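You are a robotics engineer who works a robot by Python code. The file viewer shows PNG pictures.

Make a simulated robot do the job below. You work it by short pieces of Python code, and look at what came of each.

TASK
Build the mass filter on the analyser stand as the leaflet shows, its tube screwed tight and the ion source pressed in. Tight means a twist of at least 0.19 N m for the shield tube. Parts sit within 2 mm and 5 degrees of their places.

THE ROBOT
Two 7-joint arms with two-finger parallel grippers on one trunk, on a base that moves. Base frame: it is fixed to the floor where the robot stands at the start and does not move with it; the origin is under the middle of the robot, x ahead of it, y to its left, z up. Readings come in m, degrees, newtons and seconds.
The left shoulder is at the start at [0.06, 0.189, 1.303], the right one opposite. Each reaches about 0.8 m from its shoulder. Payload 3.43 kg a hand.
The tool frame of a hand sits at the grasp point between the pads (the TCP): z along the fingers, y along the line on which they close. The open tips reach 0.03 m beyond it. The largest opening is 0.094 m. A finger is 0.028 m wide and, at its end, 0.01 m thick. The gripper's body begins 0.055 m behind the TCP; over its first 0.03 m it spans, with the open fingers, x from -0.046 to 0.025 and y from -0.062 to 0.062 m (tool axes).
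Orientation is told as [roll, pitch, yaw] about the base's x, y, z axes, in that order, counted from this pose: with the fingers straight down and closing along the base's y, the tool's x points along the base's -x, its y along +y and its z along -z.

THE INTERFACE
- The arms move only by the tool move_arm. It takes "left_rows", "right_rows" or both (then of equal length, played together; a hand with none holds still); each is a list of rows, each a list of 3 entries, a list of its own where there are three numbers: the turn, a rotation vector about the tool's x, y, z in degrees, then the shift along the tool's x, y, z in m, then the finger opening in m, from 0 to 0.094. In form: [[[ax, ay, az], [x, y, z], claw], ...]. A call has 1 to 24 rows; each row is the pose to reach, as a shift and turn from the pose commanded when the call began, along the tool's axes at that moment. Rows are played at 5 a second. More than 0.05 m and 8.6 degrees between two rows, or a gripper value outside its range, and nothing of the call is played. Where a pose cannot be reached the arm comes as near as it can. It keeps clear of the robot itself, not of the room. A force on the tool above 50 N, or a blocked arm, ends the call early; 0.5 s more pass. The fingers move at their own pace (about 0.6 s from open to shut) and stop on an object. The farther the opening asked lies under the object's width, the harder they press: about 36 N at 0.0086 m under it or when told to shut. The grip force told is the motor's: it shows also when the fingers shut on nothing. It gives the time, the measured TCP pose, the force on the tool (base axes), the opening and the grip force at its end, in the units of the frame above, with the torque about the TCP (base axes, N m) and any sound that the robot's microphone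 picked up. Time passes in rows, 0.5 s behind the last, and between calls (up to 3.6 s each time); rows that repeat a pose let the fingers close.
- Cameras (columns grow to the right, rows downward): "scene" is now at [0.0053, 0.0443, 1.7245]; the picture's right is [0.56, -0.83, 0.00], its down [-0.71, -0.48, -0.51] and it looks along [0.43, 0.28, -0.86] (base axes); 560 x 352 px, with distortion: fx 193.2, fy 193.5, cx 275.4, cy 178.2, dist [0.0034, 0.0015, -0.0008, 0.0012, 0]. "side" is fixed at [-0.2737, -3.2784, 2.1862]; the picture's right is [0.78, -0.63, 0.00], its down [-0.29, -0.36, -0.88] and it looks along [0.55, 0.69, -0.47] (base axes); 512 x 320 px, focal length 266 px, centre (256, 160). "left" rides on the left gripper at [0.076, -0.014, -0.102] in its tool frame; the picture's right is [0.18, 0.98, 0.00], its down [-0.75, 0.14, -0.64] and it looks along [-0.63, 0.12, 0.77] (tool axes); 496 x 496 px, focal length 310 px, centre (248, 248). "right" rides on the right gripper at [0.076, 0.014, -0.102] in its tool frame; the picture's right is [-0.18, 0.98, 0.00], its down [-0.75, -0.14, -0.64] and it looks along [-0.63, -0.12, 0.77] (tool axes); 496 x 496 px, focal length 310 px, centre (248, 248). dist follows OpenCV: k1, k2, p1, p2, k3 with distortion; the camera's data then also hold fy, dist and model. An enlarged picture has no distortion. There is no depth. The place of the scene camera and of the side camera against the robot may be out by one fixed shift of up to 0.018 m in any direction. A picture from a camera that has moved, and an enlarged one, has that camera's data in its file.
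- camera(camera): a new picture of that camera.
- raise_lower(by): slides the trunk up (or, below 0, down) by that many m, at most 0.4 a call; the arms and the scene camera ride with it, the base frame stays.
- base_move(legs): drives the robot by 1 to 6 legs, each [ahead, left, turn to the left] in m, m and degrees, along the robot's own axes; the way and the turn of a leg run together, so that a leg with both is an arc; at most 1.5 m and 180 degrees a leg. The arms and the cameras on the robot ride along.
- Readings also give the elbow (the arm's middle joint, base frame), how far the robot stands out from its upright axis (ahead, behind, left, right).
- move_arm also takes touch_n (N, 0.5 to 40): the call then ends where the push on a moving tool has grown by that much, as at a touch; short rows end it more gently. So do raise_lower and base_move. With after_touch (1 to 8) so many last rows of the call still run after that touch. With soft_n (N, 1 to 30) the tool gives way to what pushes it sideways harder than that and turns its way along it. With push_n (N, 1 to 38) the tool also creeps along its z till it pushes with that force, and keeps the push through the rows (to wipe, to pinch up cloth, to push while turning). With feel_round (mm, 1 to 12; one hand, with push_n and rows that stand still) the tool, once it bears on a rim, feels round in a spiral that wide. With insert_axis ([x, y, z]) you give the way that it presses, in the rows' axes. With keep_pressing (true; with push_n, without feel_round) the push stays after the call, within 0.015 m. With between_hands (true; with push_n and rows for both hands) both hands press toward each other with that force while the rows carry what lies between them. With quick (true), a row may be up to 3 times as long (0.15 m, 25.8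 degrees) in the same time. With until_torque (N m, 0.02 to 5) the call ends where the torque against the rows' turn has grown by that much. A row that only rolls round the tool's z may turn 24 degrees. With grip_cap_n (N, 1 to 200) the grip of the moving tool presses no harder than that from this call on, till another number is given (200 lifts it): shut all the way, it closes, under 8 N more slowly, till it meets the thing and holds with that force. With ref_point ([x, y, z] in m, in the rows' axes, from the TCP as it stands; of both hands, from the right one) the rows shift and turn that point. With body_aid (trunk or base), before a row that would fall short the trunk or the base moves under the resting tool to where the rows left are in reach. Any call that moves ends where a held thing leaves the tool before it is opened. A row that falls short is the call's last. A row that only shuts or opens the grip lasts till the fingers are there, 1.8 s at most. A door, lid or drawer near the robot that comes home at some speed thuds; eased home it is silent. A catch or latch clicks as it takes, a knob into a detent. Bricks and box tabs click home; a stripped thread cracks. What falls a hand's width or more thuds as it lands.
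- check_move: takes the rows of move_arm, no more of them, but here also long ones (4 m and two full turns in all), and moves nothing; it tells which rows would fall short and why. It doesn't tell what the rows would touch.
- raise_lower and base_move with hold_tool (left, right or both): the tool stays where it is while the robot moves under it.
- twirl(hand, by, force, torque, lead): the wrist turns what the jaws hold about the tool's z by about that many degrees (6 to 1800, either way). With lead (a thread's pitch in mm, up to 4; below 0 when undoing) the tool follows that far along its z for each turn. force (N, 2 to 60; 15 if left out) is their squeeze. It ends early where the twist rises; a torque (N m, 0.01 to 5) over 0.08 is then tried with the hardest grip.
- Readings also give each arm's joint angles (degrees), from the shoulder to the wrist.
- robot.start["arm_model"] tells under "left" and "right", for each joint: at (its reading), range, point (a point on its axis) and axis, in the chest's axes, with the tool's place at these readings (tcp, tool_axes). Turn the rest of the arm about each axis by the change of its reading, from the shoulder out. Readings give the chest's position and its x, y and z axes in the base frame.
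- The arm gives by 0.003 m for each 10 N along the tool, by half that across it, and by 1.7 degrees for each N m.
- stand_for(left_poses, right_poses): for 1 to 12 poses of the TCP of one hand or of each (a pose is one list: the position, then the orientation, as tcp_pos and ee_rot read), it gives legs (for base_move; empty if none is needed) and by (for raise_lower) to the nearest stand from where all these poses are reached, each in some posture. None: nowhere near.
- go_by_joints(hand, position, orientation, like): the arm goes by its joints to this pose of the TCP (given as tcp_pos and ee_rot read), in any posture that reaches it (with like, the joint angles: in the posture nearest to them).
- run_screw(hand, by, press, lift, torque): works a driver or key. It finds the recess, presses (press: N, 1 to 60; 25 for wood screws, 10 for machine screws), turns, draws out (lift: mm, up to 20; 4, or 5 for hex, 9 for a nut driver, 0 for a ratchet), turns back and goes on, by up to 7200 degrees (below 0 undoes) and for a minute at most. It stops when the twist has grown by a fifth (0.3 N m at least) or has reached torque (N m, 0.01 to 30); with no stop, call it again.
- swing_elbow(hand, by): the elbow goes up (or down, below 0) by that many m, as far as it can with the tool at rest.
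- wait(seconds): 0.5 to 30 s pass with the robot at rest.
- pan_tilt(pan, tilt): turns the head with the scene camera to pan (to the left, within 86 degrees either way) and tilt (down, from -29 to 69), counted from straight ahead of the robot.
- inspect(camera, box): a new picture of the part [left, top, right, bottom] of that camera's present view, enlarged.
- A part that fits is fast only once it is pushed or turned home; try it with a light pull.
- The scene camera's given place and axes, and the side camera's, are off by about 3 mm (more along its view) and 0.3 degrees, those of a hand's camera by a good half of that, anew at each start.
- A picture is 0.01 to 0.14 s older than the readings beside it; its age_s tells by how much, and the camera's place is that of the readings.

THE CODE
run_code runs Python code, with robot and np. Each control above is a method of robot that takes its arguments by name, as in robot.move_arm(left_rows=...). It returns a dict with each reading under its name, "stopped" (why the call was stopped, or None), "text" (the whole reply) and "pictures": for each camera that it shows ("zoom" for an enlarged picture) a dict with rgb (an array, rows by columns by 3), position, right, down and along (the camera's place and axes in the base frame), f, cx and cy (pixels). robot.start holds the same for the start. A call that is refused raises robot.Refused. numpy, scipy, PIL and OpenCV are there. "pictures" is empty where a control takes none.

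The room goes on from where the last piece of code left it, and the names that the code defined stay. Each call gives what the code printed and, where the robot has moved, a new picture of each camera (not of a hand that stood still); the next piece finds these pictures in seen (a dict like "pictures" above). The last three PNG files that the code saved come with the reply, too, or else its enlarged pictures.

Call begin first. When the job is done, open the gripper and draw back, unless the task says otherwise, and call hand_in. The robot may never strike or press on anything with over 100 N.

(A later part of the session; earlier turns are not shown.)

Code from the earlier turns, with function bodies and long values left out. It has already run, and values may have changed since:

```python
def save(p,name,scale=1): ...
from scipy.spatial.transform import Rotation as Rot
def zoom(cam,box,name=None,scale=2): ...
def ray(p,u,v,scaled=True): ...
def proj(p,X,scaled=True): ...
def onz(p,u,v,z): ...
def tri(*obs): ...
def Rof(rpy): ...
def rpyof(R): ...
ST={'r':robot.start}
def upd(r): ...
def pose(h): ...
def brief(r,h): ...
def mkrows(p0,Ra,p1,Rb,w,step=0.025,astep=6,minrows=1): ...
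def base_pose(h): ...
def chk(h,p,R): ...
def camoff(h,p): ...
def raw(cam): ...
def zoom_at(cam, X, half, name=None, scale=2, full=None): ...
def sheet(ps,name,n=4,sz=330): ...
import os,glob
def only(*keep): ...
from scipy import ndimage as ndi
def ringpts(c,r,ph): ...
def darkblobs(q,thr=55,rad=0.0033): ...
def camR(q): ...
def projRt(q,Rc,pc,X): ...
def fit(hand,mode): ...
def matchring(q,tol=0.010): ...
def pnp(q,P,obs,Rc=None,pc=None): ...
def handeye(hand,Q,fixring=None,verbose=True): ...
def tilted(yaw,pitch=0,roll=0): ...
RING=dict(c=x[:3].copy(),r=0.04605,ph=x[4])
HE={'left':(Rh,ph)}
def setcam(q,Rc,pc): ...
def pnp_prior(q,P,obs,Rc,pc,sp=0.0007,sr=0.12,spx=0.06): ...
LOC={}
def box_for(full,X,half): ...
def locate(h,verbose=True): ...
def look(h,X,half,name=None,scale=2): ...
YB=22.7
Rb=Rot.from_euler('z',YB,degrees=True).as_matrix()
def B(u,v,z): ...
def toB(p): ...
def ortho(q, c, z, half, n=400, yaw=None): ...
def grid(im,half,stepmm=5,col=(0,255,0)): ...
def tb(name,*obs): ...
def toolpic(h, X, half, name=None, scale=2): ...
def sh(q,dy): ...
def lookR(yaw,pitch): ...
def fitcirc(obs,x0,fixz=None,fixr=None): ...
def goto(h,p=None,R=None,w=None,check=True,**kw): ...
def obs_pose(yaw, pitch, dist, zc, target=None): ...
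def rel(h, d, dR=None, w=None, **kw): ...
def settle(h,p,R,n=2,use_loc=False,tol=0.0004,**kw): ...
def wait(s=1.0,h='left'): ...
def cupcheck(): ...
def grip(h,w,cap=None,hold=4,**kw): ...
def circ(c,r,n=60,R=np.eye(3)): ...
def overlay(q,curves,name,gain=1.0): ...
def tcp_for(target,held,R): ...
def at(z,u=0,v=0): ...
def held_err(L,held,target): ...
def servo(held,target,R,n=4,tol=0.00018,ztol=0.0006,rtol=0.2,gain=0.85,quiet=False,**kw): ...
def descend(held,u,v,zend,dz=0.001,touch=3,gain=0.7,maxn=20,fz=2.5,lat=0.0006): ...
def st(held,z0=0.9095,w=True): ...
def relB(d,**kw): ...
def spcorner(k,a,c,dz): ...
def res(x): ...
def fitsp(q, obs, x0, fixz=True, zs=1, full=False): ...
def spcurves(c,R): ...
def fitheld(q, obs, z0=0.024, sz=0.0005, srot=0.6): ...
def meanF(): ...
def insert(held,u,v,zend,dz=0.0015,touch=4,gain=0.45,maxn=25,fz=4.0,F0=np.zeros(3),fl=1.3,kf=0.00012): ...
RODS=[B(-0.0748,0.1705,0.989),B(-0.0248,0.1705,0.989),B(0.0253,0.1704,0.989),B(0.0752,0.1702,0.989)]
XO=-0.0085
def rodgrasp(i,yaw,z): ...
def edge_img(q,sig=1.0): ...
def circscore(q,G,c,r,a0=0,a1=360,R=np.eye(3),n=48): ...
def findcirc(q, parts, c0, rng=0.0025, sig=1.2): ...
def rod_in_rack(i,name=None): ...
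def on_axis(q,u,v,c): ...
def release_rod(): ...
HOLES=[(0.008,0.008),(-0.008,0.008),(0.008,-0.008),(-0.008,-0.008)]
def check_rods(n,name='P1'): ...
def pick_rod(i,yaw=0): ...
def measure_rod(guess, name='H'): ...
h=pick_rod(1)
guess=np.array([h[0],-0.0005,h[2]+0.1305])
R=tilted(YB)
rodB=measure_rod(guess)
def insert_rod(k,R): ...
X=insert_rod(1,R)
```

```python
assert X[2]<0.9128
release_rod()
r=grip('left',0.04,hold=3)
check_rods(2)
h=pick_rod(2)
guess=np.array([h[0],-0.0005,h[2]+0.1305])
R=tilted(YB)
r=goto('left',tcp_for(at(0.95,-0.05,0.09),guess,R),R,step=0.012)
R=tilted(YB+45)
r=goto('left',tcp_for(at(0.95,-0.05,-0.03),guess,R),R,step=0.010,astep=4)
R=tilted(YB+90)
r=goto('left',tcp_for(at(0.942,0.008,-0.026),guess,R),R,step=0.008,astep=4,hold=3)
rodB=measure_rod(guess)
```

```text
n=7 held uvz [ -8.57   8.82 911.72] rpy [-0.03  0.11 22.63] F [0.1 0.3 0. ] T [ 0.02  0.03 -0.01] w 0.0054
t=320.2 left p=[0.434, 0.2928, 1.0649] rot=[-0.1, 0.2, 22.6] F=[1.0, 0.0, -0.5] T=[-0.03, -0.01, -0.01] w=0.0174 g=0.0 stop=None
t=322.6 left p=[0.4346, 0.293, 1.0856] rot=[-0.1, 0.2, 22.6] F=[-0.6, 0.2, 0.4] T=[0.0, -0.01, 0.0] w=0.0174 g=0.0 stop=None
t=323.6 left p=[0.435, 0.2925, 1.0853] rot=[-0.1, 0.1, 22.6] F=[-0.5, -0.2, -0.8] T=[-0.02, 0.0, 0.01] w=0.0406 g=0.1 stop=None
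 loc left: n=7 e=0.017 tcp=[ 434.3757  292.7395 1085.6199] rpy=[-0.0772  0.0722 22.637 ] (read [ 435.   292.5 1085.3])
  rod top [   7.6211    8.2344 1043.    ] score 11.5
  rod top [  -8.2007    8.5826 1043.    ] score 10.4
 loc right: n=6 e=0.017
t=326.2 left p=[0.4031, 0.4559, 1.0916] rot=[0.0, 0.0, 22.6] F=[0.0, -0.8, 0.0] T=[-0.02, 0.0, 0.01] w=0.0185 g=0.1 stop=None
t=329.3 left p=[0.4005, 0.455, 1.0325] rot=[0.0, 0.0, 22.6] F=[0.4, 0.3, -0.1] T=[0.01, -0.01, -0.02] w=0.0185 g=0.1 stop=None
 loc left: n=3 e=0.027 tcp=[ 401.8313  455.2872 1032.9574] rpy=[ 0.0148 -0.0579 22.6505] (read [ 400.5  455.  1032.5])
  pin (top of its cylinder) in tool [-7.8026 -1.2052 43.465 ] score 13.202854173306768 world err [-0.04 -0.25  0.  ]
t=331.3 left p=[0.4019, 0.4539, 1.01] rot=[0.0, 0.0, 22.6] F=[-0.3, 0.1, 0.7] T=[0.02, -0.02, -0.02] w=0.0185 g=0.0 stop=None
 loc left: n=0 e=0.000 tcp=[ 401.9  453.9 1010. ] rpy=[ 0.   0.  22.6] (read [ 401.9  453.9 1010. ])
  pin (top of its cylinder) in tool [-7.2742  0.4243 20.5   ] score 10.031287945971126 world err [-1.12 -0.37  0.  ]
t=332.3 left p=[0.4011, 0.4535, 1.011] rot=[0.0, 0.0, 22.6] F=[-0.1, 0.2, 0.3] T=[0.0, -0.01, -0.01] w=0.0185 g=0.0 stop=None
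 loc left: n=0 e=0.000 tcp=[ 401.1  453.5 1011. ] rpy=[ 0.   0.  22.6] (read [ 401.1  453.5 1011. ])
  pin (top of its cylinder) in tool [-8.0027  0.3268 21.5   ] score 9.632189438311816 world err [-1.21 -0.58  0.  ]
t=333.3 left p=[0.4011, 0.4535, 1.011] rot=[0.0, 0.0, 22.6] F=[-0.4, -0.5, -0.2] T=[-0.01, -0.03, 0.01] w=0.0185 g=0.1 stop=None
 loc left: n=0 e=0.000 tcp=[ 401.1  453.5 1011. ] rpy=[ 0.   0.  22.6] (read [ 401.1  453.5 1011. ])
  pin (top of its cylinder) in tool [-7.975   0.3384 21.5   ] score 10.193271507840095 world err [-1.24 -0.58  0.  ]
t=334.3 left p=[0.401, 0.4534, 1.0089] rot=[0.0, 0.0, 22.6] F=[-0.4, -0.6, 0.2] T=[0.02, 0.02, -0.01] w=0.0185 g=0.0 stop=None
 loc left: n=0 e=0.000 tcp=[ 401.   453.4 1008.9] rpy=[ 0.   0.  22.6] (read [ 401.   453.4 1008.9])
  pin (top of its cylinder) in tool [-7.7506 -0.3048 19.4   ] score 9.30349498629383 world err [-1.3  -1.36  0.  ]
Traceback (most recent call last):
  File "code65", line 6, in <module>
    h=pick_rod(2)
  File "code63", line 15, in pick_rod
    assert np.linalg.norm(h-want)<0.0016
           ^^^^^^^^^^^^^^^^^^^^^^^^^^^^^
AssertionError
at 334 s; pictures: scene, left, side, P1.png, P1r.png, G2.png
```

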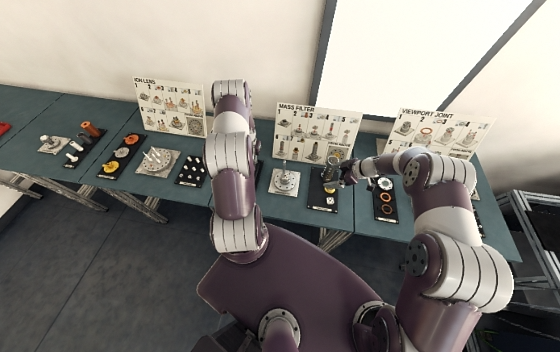

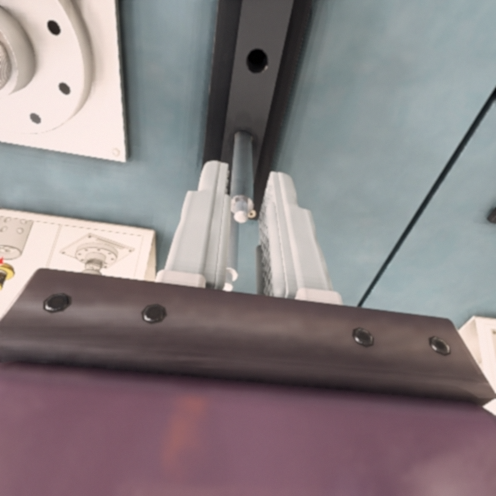

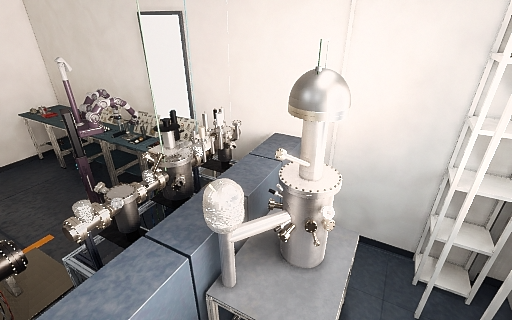

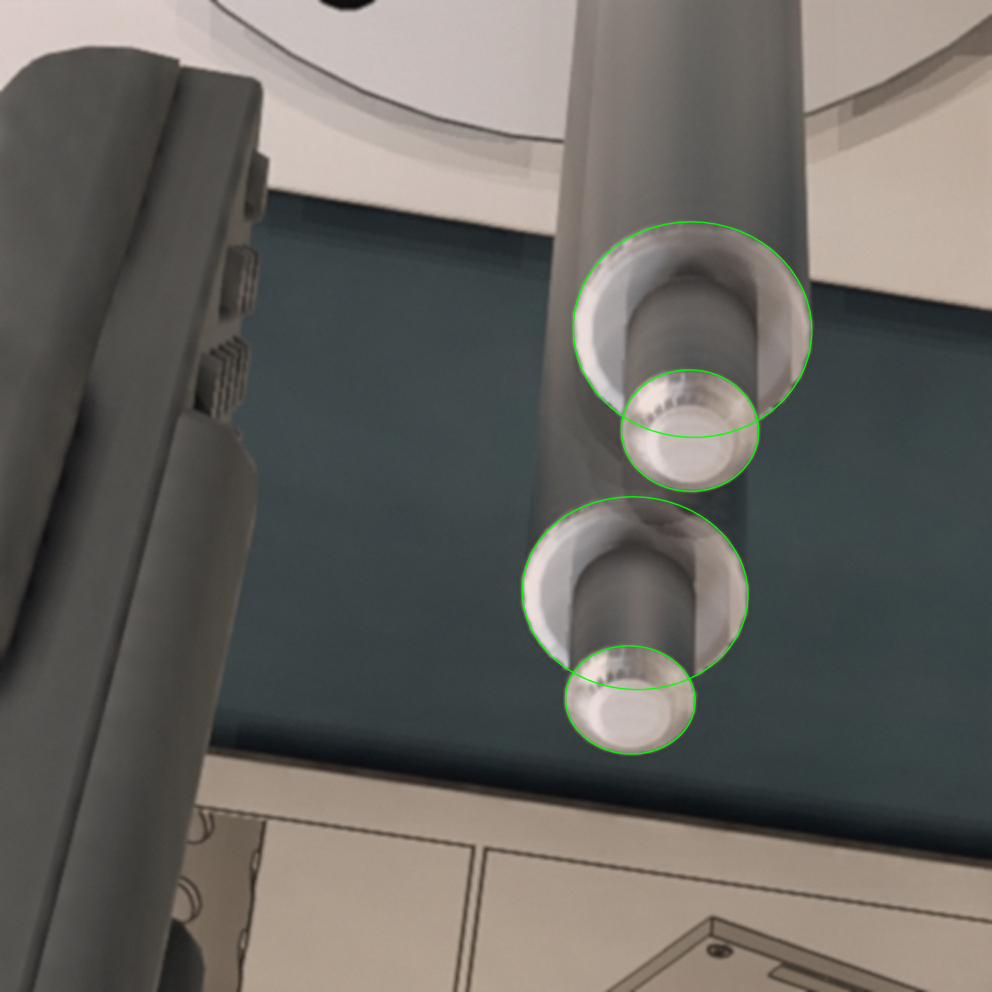

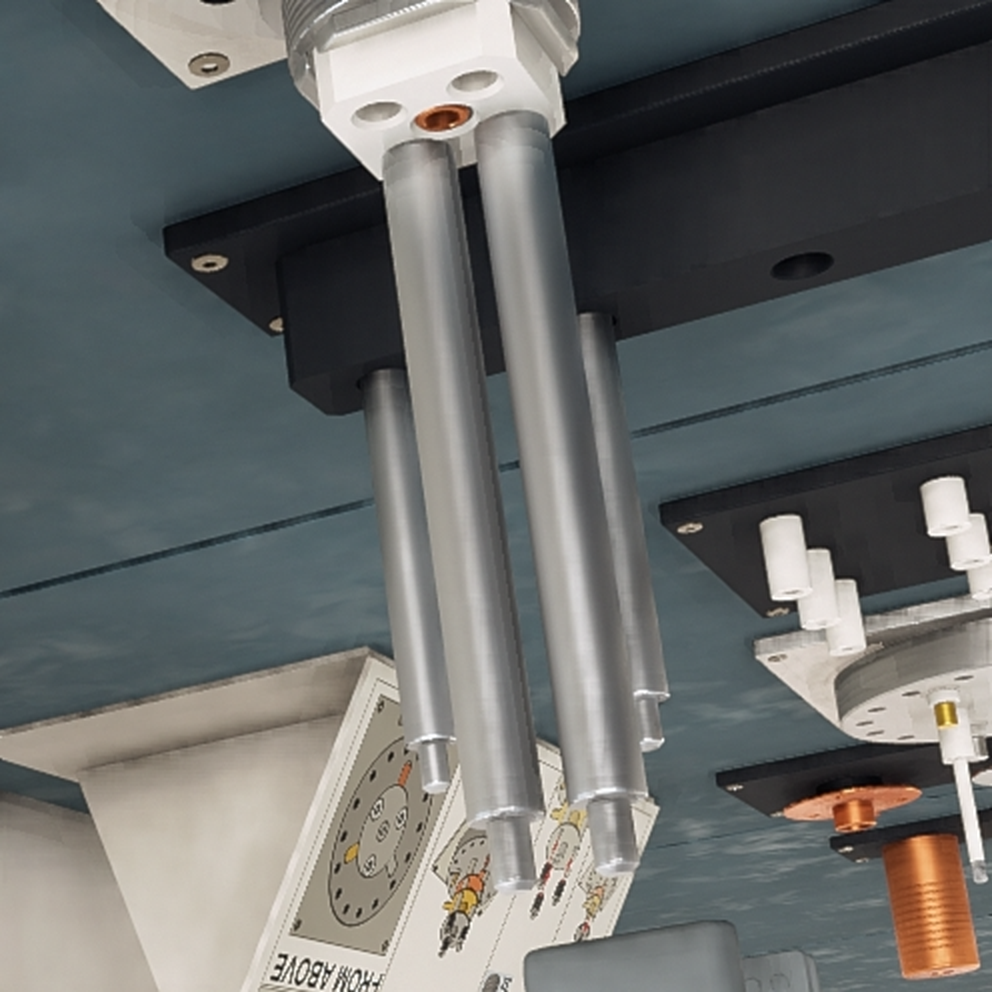

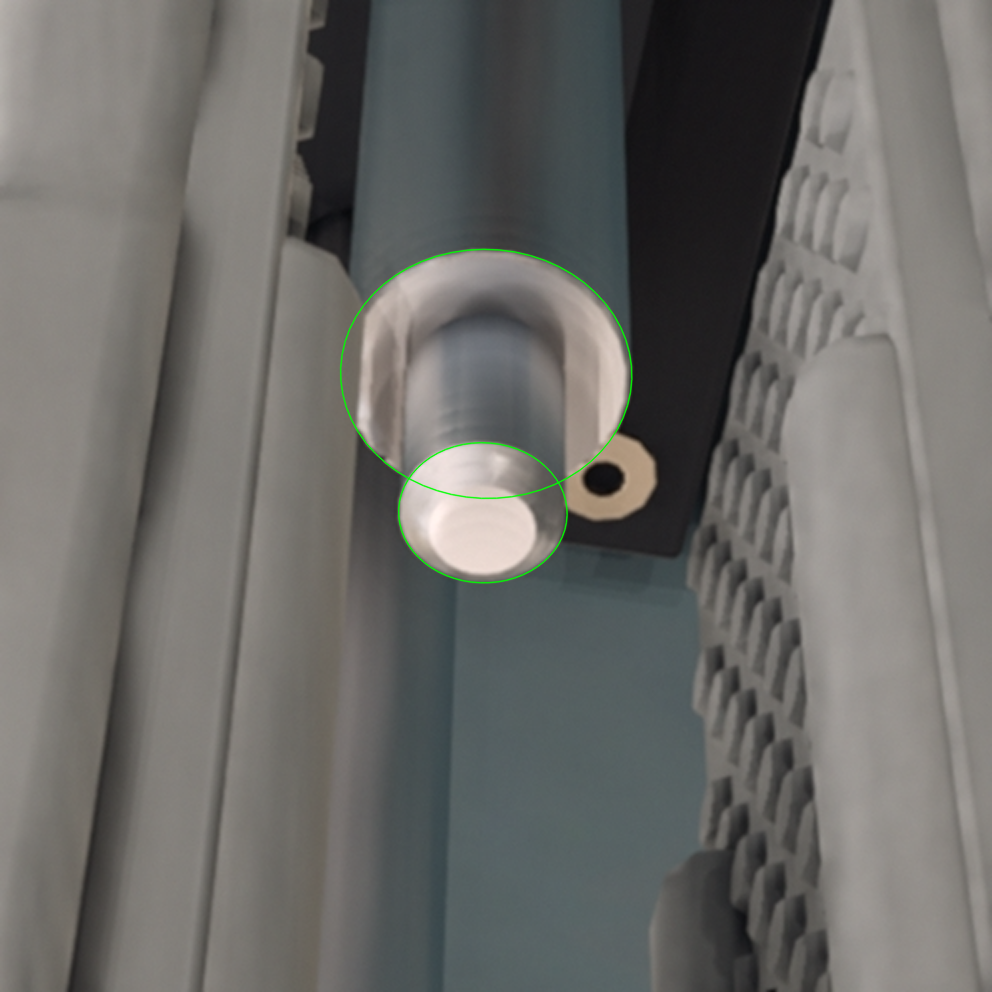

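```python
import inspect as _i
def locate(h,verbose=True):
    key=ST['r']['clock']
    if h in LOC and LOC[h]['key']==key: return LOC[h]
    full=raw(h); t,R=pose(h)
    if h in HE: Rc,pc=R@HE[h][0],t+R@HE[h][1]
    else: Rc,pc=camR(full),full['position']
    setcam(full,Rc,pc); n=0;e=0
    uv=proj(full,ringpts(**RING)); z=(RING['c']-pc)@Rc[:,2]
    if z>0.05 and ((uv>0)&(uv<496)).all(1).sum()>=2:
        q=zoom(h,box_for(full,RING['c'],0.07)); setcam(q,Rc,pc); obs=matchring(q,0.004 if h in HE else 0.01); n=len(obs)
        if n>=(2 if h in HE else 3):
            kw={} if h in HE else dict(sp=0.004,sr=0.4)
            Rc2,pc2,e=pnp_prior(q,ringpts(**RING),obs,Rc,pc,**kw)
            while e>0.12 and len(obs)>4:
                er=[np.linalg.norm(projRt(q,Rc2,pc2,ringpts(**RING)[o[0]])-[o[1],o[2]]) for o in obs]
                obs.pop(int(np.argmax(er))); n=len(obs)
                Rc2,pc2,e=pnp_prior(q,ringpts(**RING),obs,Rc,pc,**kw)
            Rc,pc=Rc2,pc2
    setcam(full,Rc,pc)
    L=dict(key=key,full=full,Rc=Rc,pc=pc,n=n)
    if h in HE:
        L['R']=Rc@HE[h][0].T; L['t']=pc-L['R']@HE[h][1]
        if verbose: print(f' loc {h}: n={n} e={e:.3f} tcp={(L["t"]*1000).round(1)} rpy={rpyof(L["R"]).round(2)} (read {t*1000})')
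    LOC[h]=L; return L
LOC.clear()
h,Rm=rod_in_rack(2)
q=look('right',RODS[2]-[0,0,0.005],0.03,'P1r')
```

```text
loc left: n=3 e=0.020 tcp=[ 401.6  454.  1010. ] rpy=[ 0.03 -0.08 22.67] (read [ 401.   453.4 1008.9])
  pin (top of its cylinder) in tool [-8.4603 -0.2202 20.4883] score 9.497207228141104 world err [-0.04 -0.34  0.  ]
at 334 s; pictures: P1r.png
```

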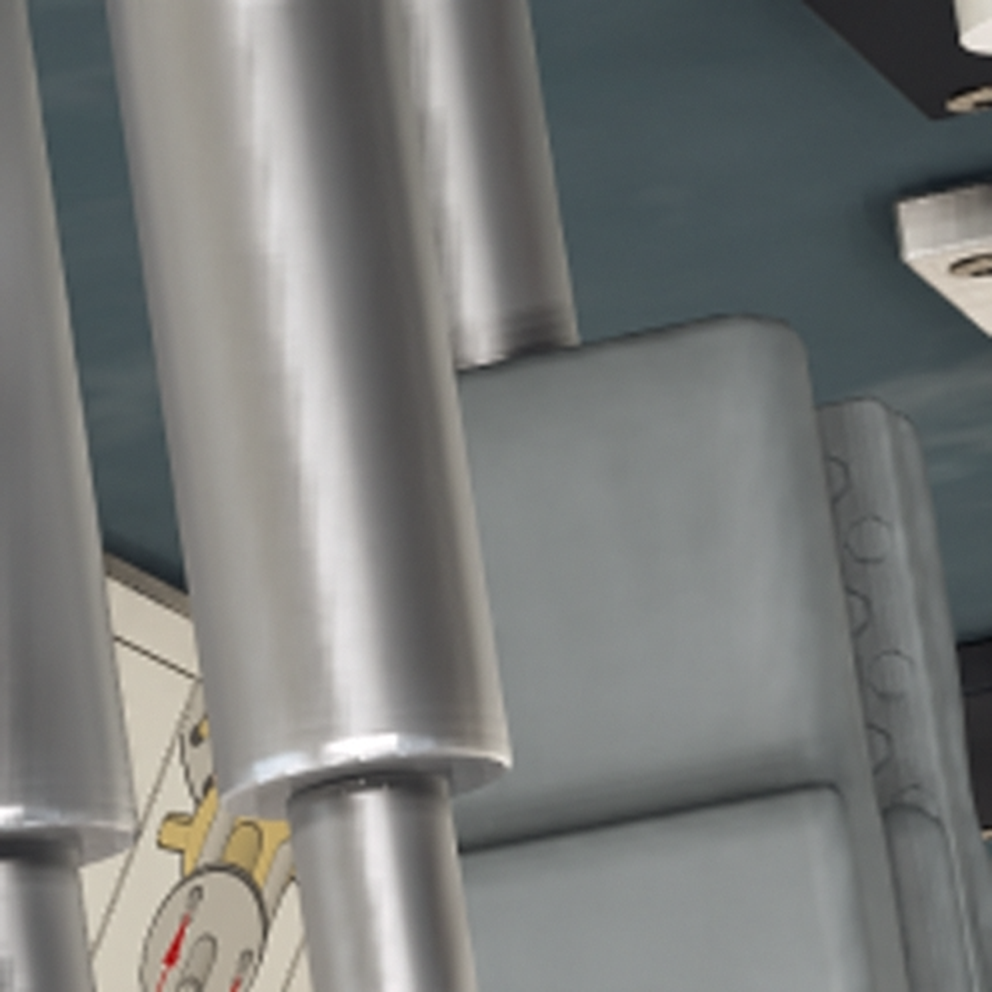

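```python
r=rel('left',[0,0,0.0008],step=0.001,hold=3)
h,Rm=rod_in_rack(2)
assert np.linalg.norm(h-[XO,-0.0003,0.0213])<0.0016 and h[2]>0.0206
def take_rod():
    r=grip('left',0.0,cap=30,hold=6); assert 0.004<r['left_width']<0.007
    r=rel('left',[0,0,0.045],step=0.003,touch_n=6,hold=1); assert not r['stopped']
    r=rel('left',[0,0,0.042],step=0.01)
take_rod()
guess=np.array([h[0],-0.0005,h[2]+0.1305])
R=tilted(YB)
r=goto('left',tcp_for(at(0.95,-0.05,0.09),guess,R),R,step=0.012)
R=tilted(YB+45)
r=goto('left',tcp_for(at(0.95,-0.05,-0.03),guess,R),R,step=0.010,astep=4)
R=tilted(YB+90)
r=goto('left',tcp_for(at(0.942,0.008,-0.026),guess,R),R,step=0.008,astep=4,hold=3)
rodB=measure_rod(guess)
```

```text
t=335.2 left p=[0.4007, 0.4549, 1.0109] rot=[0.0, 0.0, 22.6] F=[0.4, 0.3, -0.1] T=[-0.02, 0.02, 0.0] w=0.0185 g=0.1 stop=None
 loc left: n=3 e=0.006 tcp=[ 402.   454.7 1010.4] rpy=[-0.03 -0.04 22.67] (read [ 400.7  454.9 1010.9])
  pin (top of its cylinder) in tool [-7.7693 -0.5991 20.9426] score 9.724763150636726 world err [-0.16 -0.34  0.  ]
t=337.0 left p=[0.4004, 0.4554, 1.0111] rot=[-0.1, 0.2, 22.6] F=[-0.8, 0.6, -0.5] T=[0.01, -0.06, 0.0] w=0.0056 g=35.2 stop=None
t=340.4 left p=[0.4, 0.456, 1.0565] rot=[-0.1, 0.1, 22.6] F=[-0.2, 0.9, -1.3] T=[0.0, 0.0, -0.02] w=0.0056 g=35.0 stop=None
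t=342.0 left p=[0.4015, 0.4545, 1.097] rot=[-0.1, 0.2, 22.6] F=[-0.4, -0.1, -1.0] T=[0.01, 0.0, 0.0] w=0.0056 g=34.9 stop=None
t=344.4 left p=[0.3645, 0.3549, 1.0995] rot=[-0.1, 0.2, 22.6] F=[0.4, -0.2, -1.1] T=[-0.01, 0.0, 0.01] w=0.0056 g=35.6 stop=None
t=347.5 left p=[0.4167, 0.2359, 1.1028] rot=[0.0, 0.3, 67.8] F=[0.7, 0.0, -1.6] T=[-0.04, -0.02, 0.01] w=0.0056 g=35.1 stop=None
t=351.4 left p=[0.4726, 0.2642, 1.0952] rot=[-0.2, 0.0, 112.8] F=[-0.4, -0.5, -0.6] T=[0.0, -0.02, 0.02] w=0.0056 g=35.4 stop=None
 loc left: n=6 e=0.017 tcp=[ 473.8  263.4 1095.2] rpy=[ -0.14   0.08 112.69] (read [ 472.6  264.2 1095.2])
  tip in tool [ -8.3013  -0.1683 151.4411] guess [ -7.7693  -0.5    151.4426] score 12.24662486174524 tip uvz [ 10.1821 -25.2958 943.7836]
at 351 s; pictures: scene, left, side, H.png
```

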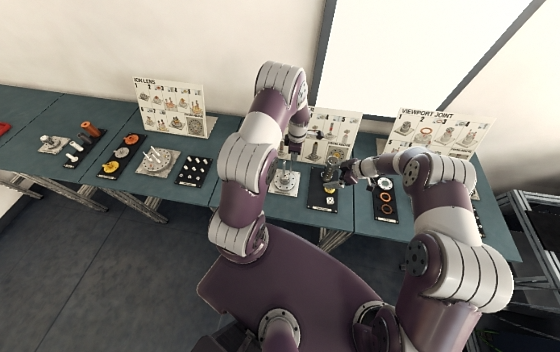

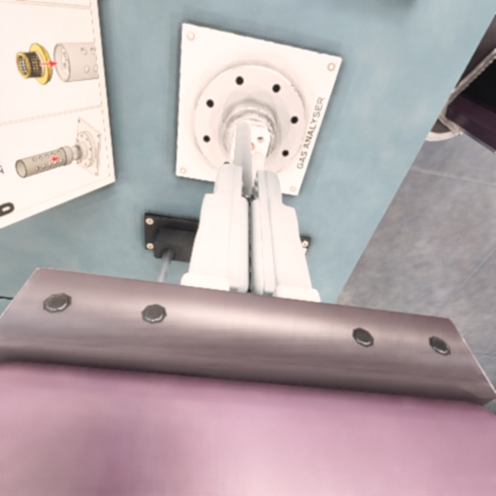

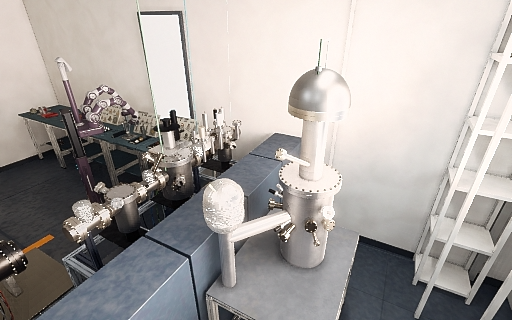

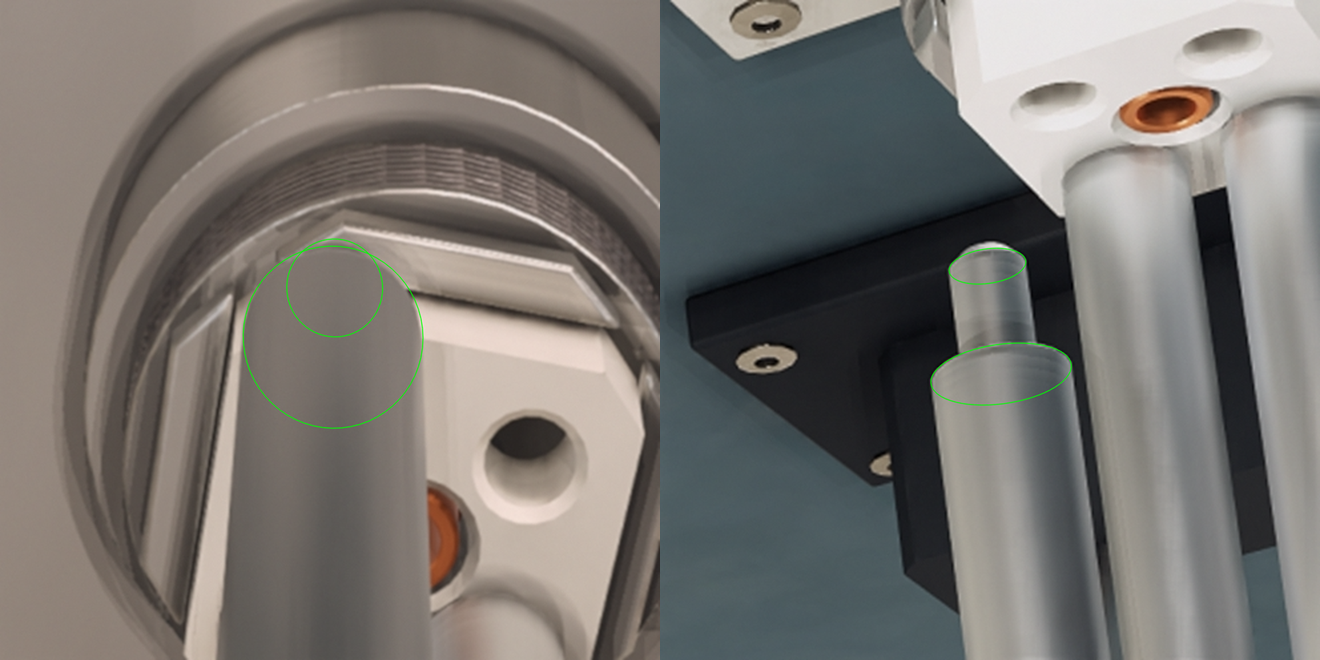

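```python
X=insert_rod(2,R)
```

```text
n=6 err uvz [  0.5821 -15.6958  11.7836] rot [-0.0764 -0.1443 -0.0078] F [-0.4, -0.5, -0.6]
  n=7 err uvz [-0.718   0.5003 -1.9952] rot [-0.0244 -0.1276 -0.0168] F [0.1, -0.3, -2.0]
  n=7 err uvz [ 0.68   -0.5482  0.6345] rot [-0.0677 -0.1432 -0.006 ] F [0.2, 0.1, -0.6]
  n=7 err uvz [ 2.28   -2.1482  5.1345] rot [-0.0677 -0.1432 -0.006 ] F [0.2, 0.1, -0.6]
  n=7 err uvz [-0.4926  0.9493  0.7422] rot [-0.0161 -0.1303 -0.0069] F [0.4, 0.0, -1.3]
  n=7 err uvz [-0.8292  0.0742 -0.6595] rot [-0.0693 -0.1477 -0.0054] F [0.0, 0.3, -1.5]
  n=7 err uvz [-0.1027 -0.82   -0.1271] rot [-0.0594 -0.1446 -0.0085] F [0.7, 0.6, -0.5]
  n=7 uvz [  7.9   -8.82 927.37] rpy [ -0.14   0.06 112.69] F [ 0.5  0.2 -0.3]
  n=7 uvz [  8.93  -8.45 925.48] rpy [ -0.15   0.05 112.69] F [-0.1 -0.1 -0.2]
  n=7 uvz [  8.46  -9.35 924.09] rpy [ -0.13   0.06 112.69] F [-0.2 -0.2  0. ]
  n=7 uvz [  8.81  -8.94 922.59] rpy [ -0.15   0.05 112.69] F [-0.1 -0.2 -0.1]
  n=7 uvz [  7.62  -8.01 920.68] rpy [ -0.15   0.05 112.69] F [-0.2 -0.1 -0. ]
  n=7 uvz [  7.46  -7.83 919.21] rpy [ -0.23   0.02 112.69] F [0.2 0.2 0.4]
  n=7 uvz [  8.07  -7.54 918.15] rpy [ -0.15   0.07 112.69] F [-0.   0.  -0.2]
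  n=7 uvz [  7.48  -7.44 916.73] rpy [ -0.16   0.09 112.68] F [ 0.4 -0.5 -0.2]
  n=7 uvz [  8.2   -7.39 914.65] rpy [ -0.13  -0.04 112.7 ] F [-0.  -0.1  0. ]
  n=6 uvz [  8.38  -7.89 914.2 ] rpy [ -0.03  -0.   112.69] F [-0.6  0.4  0.6]
  n=6 uvz [  7.95  -7.79 912.47] rpy [ -0.11   0.13 112.7 ] F [ 0.5  0.2 -0.2]
  touch
  n=6 uvz [  8.09  -8.06 911.92] rpy [ -0.07   0.09 112.7 ] F [ 0.1 -0.3  1.5]
at 376 s; pictures: scene, left, side, I.png
```

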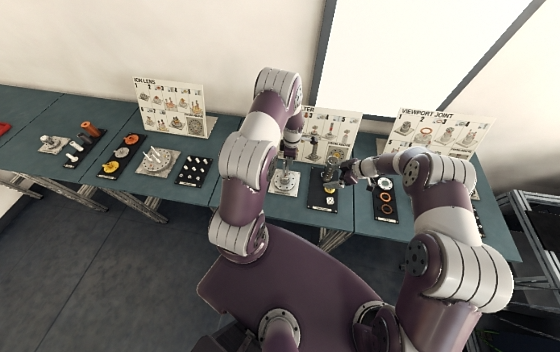

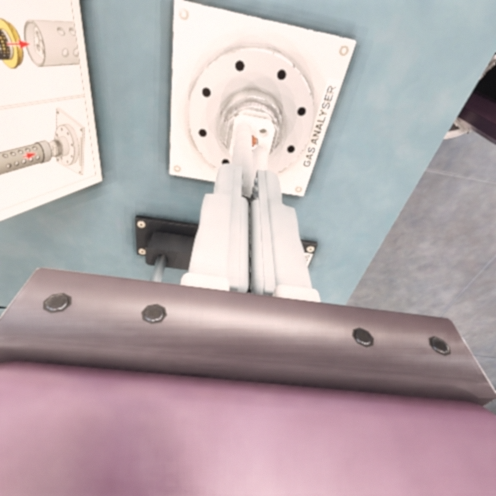

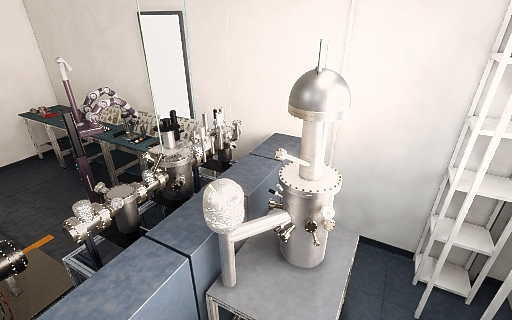

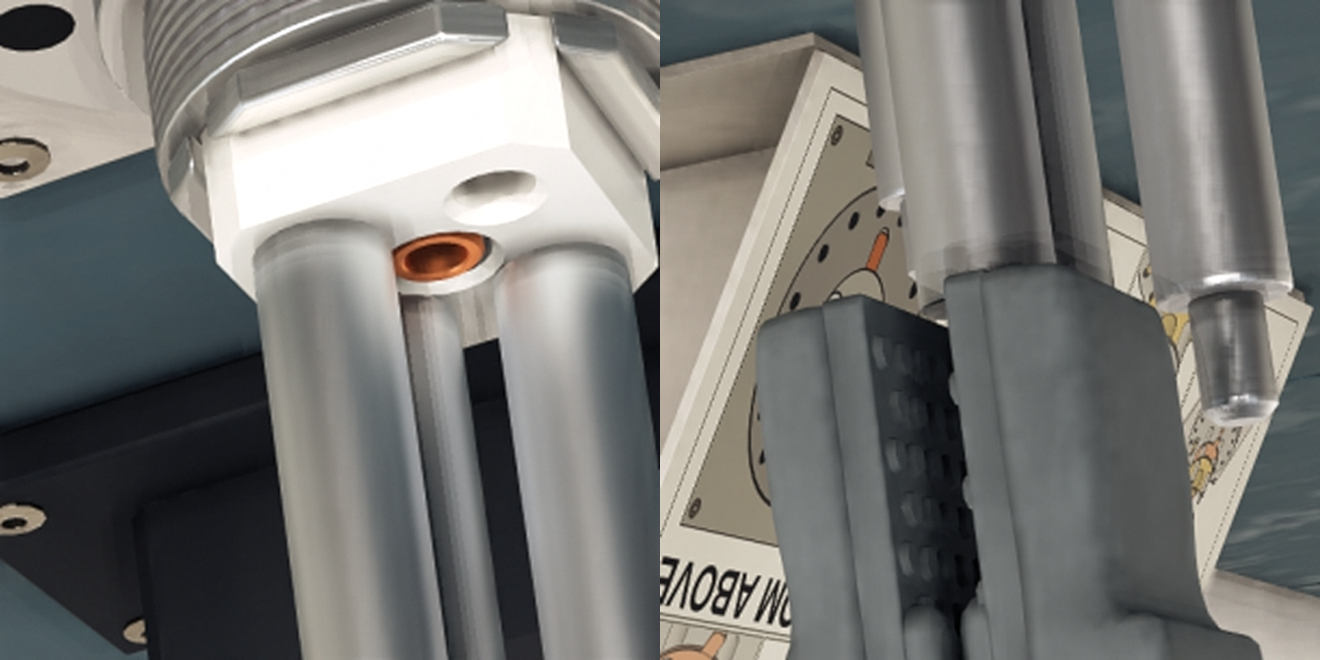

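```python
assert X[2]<0.9128
release_rod()
r=grip('left',0.04,hold=3)
check_rods(3)
r=relB([0,0,15])
XO=-0.009
h=pick_rod(3,-40)
guess=np.array([h[0],-0.0004,h[2]+0.1305])
R=tilted(YB)
r=goto('left',tcp_for(at(0.95,-0.05,0.09),guess,R),R,step=0.012,astep=4)
R=tilted(YB+45)
r=goto('left',tcp_for(at(0.95,-0.05,-0.02),guess,R),R,step=0.010,astep=4)
r=goto('left',tcp_for(at(0.942,-0.020,-0.020),guess,R),R,step=0.006,astep=4,hold=3)
rodB=measure_rod(guess)
```

```text
n=6 held uvz [  7.8   -8.05 912.38] rpy [ -0.15   0.07 112.7 ] F [ 0.1  0.  -1. ] T [-0.04 -0.03  0.03] w 0.0056
t=378.3 left p=[0.4655, 0.2803, 1.0641] rot=[0.0, 0.1, 112.7] F=[0.1, -0.1, -0.8] T=[-0.01, 0.0, 0.0] w=0.0175 g=0.0 stop=None
t=380.7 left p=[0.4642, 0.2787, 1.0865] rot=[0.0, 0.1, 112.7] F=[0.4, -0.6, 1.3] T=[0.02, 0.01, -0.02] w=0.0175 g=0.0 stop=None
t=381.7 left p=[0.4642, 0.2806, 1.0862] rot=[-0.5, 0.0, 112.7] F=[-0.2, -0.2, 0.7] T=[0.01, -0.01, -0.02] w=0.0402 g=0.1 stop=None
 loc left: n=7 e=0.024 tcp=[ 464.6  279.3 1086.1] rpy=[ -0.53   0.02 112.69] (read [ 464.2  280.6 1086.2])
  rod top [   7.8148    8.1533 1043.    ] score 11.8
  rod top [  -8.0025    8.4346 1043.    ] score 11.4
  rod top [   7.7177   -8.0011 1043.    ] score 9.9
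t=382.4 left p=[0.4644, 0.2787, 1.101] rot=[-0.5, 0.0, 112.7] F=[-0.3, 0.1, -0.5] T=[0.02, -0.01, 0.03] w=0.0402 g=0.1 stop=None
t=387.3 left p=[0.4461, 0.4777, 1.0901] rot=[0.2, -0.4, -17.3] F=[0.7, -0.3, -0.1] T=[0.0, -0.01, 0.02] w=0.0182 g=0.1 stop=None
t=390.4 left p=[0.4448, 0.4798, 1.0317] rot=[0.1, -0.4, -17.2] F=[-0.5, 0.5, -0.1] T=[-0.05, 0.0, 0.02] w=0.0182 g=0.0 stop=None
 loc left: n=4 e=0.033 tcp=[ 445.4  480.  1032.2] rpy=[  0.12  -0.38 -17.29] (read [ 444.8  479.8 1031.7])
  pin (top of its cylinder) in tool [-10.7267  -0.3189  42.7924] score 12.0006517798809 world err [ 0.17 -0.01  0.  ]
t=392.4 left p=[0.4491, 0.4773, 1.0095] rot=[0.4, 0.0, -17.2] F=[0.3, 0.2, 0.5] T=[-0.03, 0.01, -0.01] w=0.0182 g=0.1 stop=None
 loc left: n=4 e=0.047 tcp=[ 448.7  477.6 1010.1] rpy=[  0.38   0.07 -17.31] (read [ 449.1  477.3 1009.5])
  pin (top of its cylinder) in tool [-7.3725  1.0807 20.6383] score 10.315590539931943 world err [0.38 0.02 0.  ]
t=393.4 left p=[0.4478, 0.4773, 1.0104] rot=[0.4, 0.0, -17.2] F=[-0.1, 0.0, -0.3] T=[-0.01, 0.01, 0.0] w=0.0182 g=0.1 stop=None
 loc left: n=4 e=0.030 tcp=[ 447.7  478.3 1010.6] rpy=[  0.39   0.05 -17.29] (read [ 447.8  477.3 1010.4])
  pin (top of its cylinder) in tool [-8.4866  0.5522 21.1055] score 9.90301270351496 world err [ 0.26 -0.04  0.  ]
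t=394.4 left p=[0.4489, 0.4785, 1.0118] rot=[0.4, 0.0, -17.2] F=[-0.1, 0.0, 0.3] T=[0.0, -0.01, -0.01] w=0.0182 g=0.1 stop=None
 loc left: n=4 e=0.037 tcp=[ 448.   479.  1011.3] rpy=[  0.37   0.08 -17.32] (read [ 448.9  478.5 1011.8])
  pin (top of its cylinder) in tool [-8.4591 -0.0353 21.8106] score 9.74157090622839 world err [0.38 0.02 0.  ]
t=395.4 left p=[0.4476, 0.4786, 1.0104] rot=[0.4, 0.0, -17.2] F=[-0.4, 0.5, 0.6] T=[-0.03, 0.01, 0.01] w=0.0182 g=0.1 stop=None
 loc left: n=4 e=0.057 tcp=[ 447.6  479.4 1010.6] rpy=[  0.38   0.09 -17.32] (read [ 447.6  478.6 1010.4])
  pin (top of its cylinder) in tool [-8.9468 -0.3577 21.0792] score 9.612561140332836 world err [ 0.38 -0.04  0.  ]
t=397.2 left p=[0.448, 0.4788, 1.0101] rot=[0.2, 0.2, -17.1] F=[-0.2, -0.3, -0.4] T=[-0.02, -0.01, 0.02] w=0.0056 g=34.5 stop=None
t=400.9 left p=[0.4477, 0.4788, 1.055] rot=[0.2, 0.1, -17.3] F=[0.2, -0.6, -1.0] T=[0.01, 0.02, 0.01] w=0.0056 g=34.5 stop=None
t=402.3 left p=[0.4476, 0.4788, 1.0972] rot=[0.2, 0.2, -17.1] F=[0.5, 0.0, -0.9] T=[-0.01, 0.0, 0.0] w=0.0056 g=34.5 stop=None
t=405.3 left p=[0.361, 0.3499, 1.1014] rot=[0.2, -0.4, 22.5] F=[0.0, -0.1, -1.4] T=[-0.01, 0.0, -0.02] w=0.0056 g=34.8 stop=None
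t=408.1 left p=[0.408, 0.2421, 1.1019] rot=[-0.2, -0.3, 67.7] F=[-0.1, -0.5, -0.6] T=[-0.03, -0.01, 0.03] w=0.0056 g=34.4 stop=None
t=410.0 left p=[0.435, 0.2546, 1.0924] rot=[-0.4, -0.3, 67.6] F=[-0.5, -0.4, -0.8] T=[-0.02, 0.03, 0.01] w=0.0055 g=34.5 stop=None
 loc left: n=6 e=0.019 tcp=[ 434.7  254.5 1092.5] rpy=[-0.3  -0.24 67.57] (read [ 435.   254.6 1092.4])
  tip in tool [ -9.4393  -0.1526 151.5802] guess [ -8.9468  -0.4    151.5792] score 7.849162672439332 tip uvz [-22.0082 -20.1216 941.0072]
at 410 s; pictures: scene, left, side, P1r.png, G3.png, H.png
```

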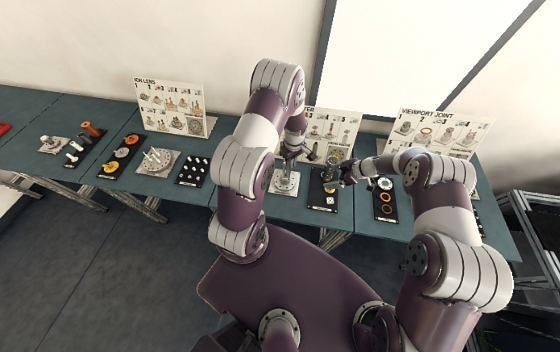

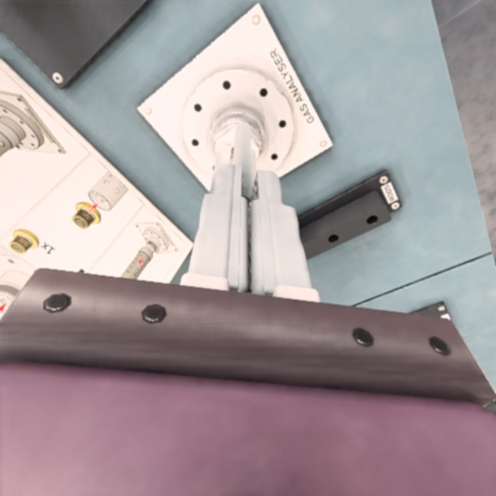

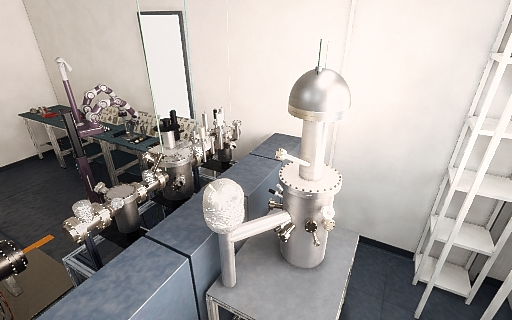

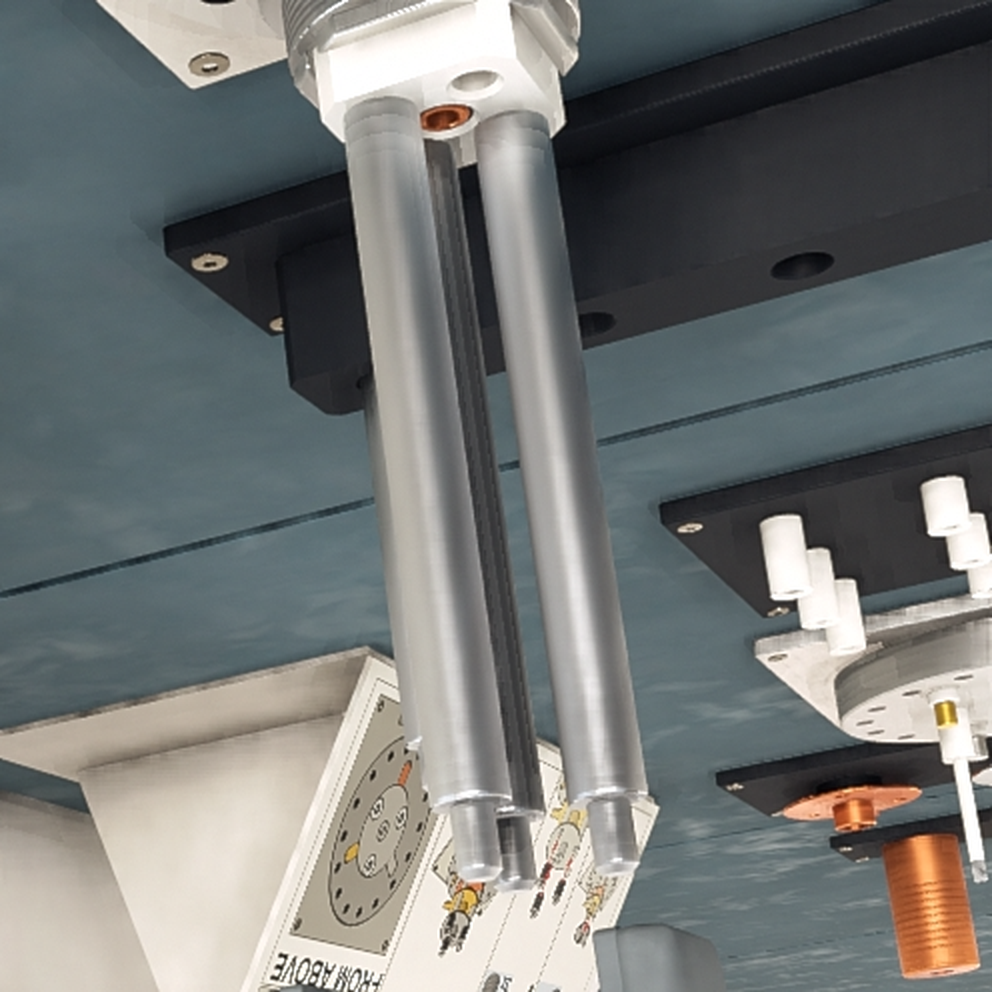

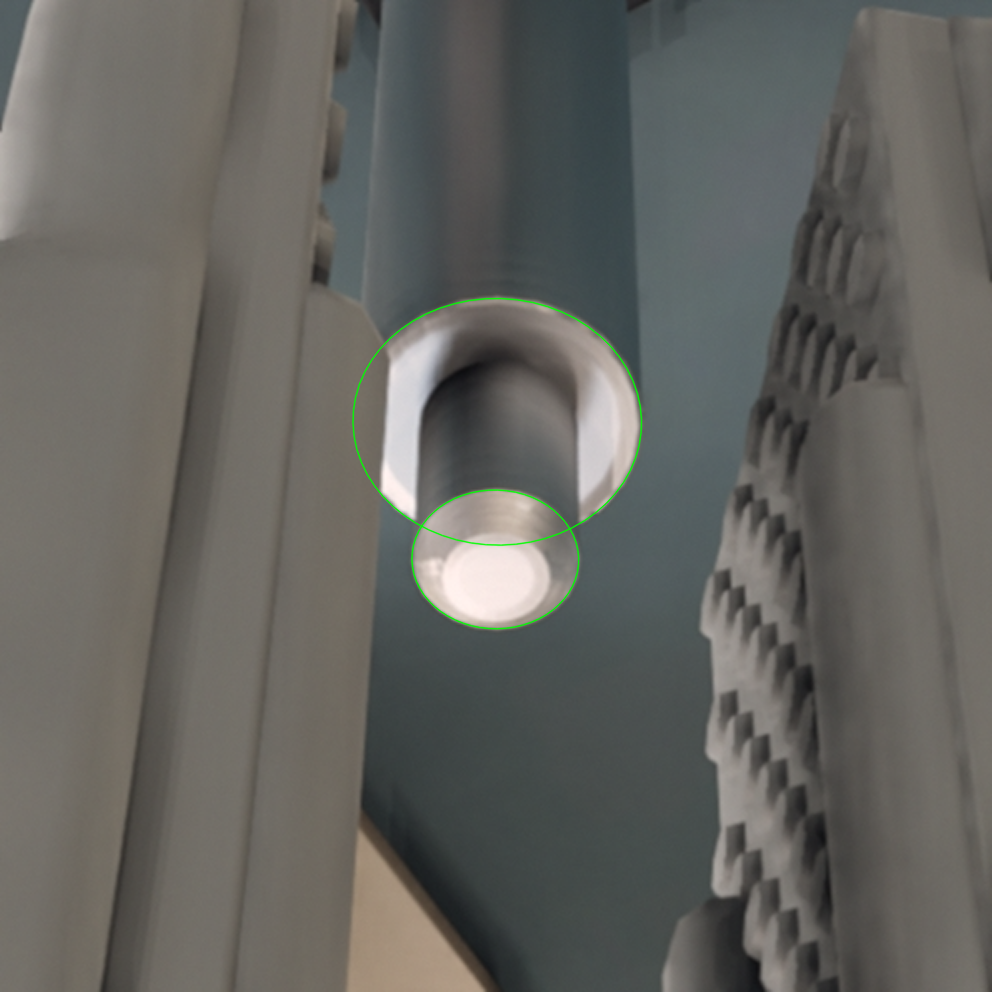

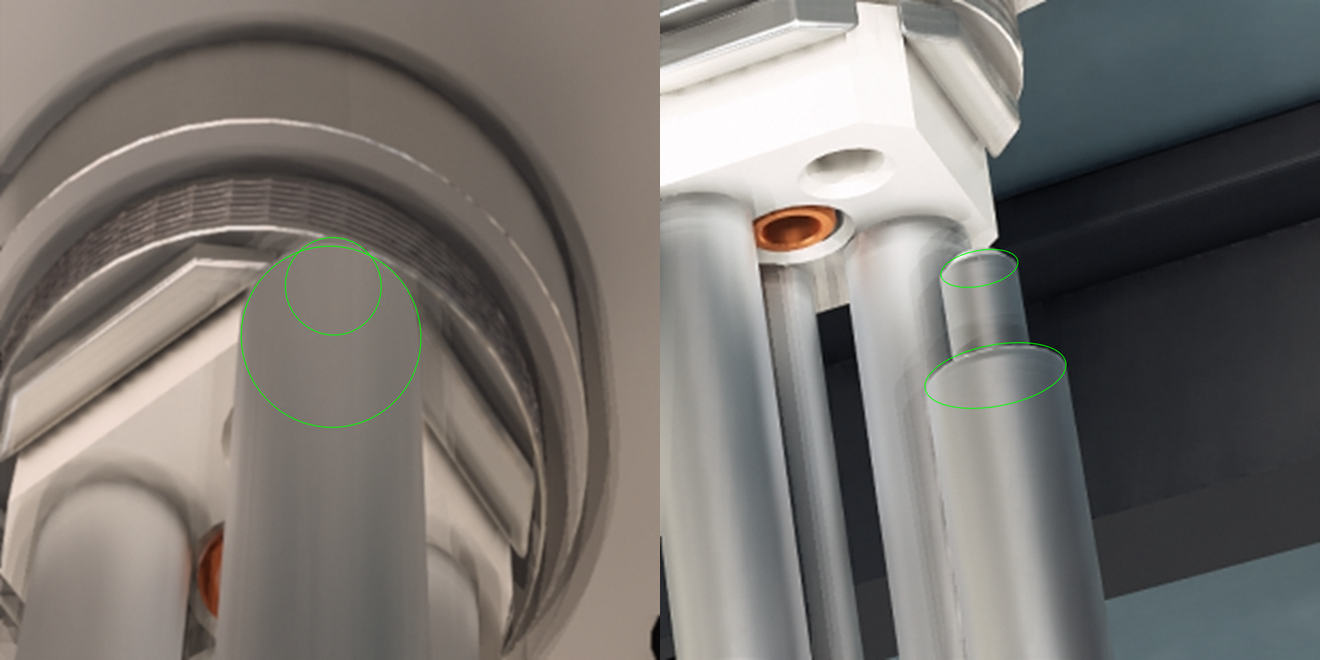

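```python
X=insert_rod(3,R)
```

```text
n=6 err uvz [-12.4082 -10.5216   9.0072] rot [-0.0442 -0.381  -0.1257] F [-0.5, -0.4, -0.8]
  n=6 err uvz [ 2.1971 -0.7859  0.2809] rot [-0.0764 -0.3306 -0.1242] F [-0.5, 0.2, 0.1]
  n=6 err uvz [-0.5708  0.1154 -0.3094] rot [0.1133 0.1893 0.2353] F [-0.3, -0.4, -1.4]
  n=6 err uvz [-2.1708 -1.4846  4.1906] rot [0.1133 0.1893 0.2353] F [-0.3, -0.4, -1.4]
  n=6 err uvz [-1.084   0.3246  0.3681] rot [0.0615 0.2005 0.2324] F [0.2, -1.0, -0.7]
  n=6 err uvz [ 0.1815 -0.425   0.4572] rot [0.0976 0.2136 0.2312] F [0.5, -0.9, -0.9]
  n=6 uvz [ -7.82  -8.42 927.96] rpy [ 0.22  0.08 67.93] F [ 0.  -0.4  0.1]
  n=6 uvz [ -8.38  -8.5  926.43] rpy [ 0.23  0.05 67.94] F [ 0.1  0.1 -0. ]
  n=6 uvz [ -8.17  -8.32 924.73] rpy [ 0.2   0.06 67.93] F [-0.1  0.  -0.3]
  n=6 uvz [ -8.21  -8.14 922.62] rpy [ 0.19  0.04 67.93] F [-0.  -0.3  0.1]
  n=6 uvz [ -7.43  -7.83 921.82] rpy [ 0.19  0.1  67.93] F [-0.   0.1  0.1]
  n=6 uvz [ -7.61  -8.16 920.64] rpy [ 0.21  0.02 67.93] F [-0.1  0.3 -0.1]
  n=6 uvz [ -7.73  -8.45 917.79] rpy [ 0.29  0.01 67.93] F [ 0.2  0.6 -0.2]
  n=6 uvz [ -8.13  -7.8  915.7 ] rpy [ 0.13  0.09 67.92] F [-0.1 -0.7  0.2]
  n=6 uvz [ -7.75  -7.64 915.31] rpy [ 0.17  0.1  67.93] F [ 0.2 -0.4 -0.4]
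  n=6 uvz [ -7.58  -8.22 913.83] rpy [ 0.33  0.13 67.93] F [-0.6  0.5 -0.2]
  n=6 uvz [ -8.18  -8.2  913.54] rpy [ 0.13 -0.07 67.93] F [ 0.4  0.1 -0.1]
  n=6 uvz [ -8.49  -8.11 911.57] rpy [ 0.2   0.04 67.93] F [ 0.5 -0.  -0.2]
  touch
  n=6 uvz [ -8.15  -8.05 911.52] rpy [ 0.24  0.15 67.92] F [-0.7  0.   1.5]
at 435 s; pictures: scene, left, side, I.png
```

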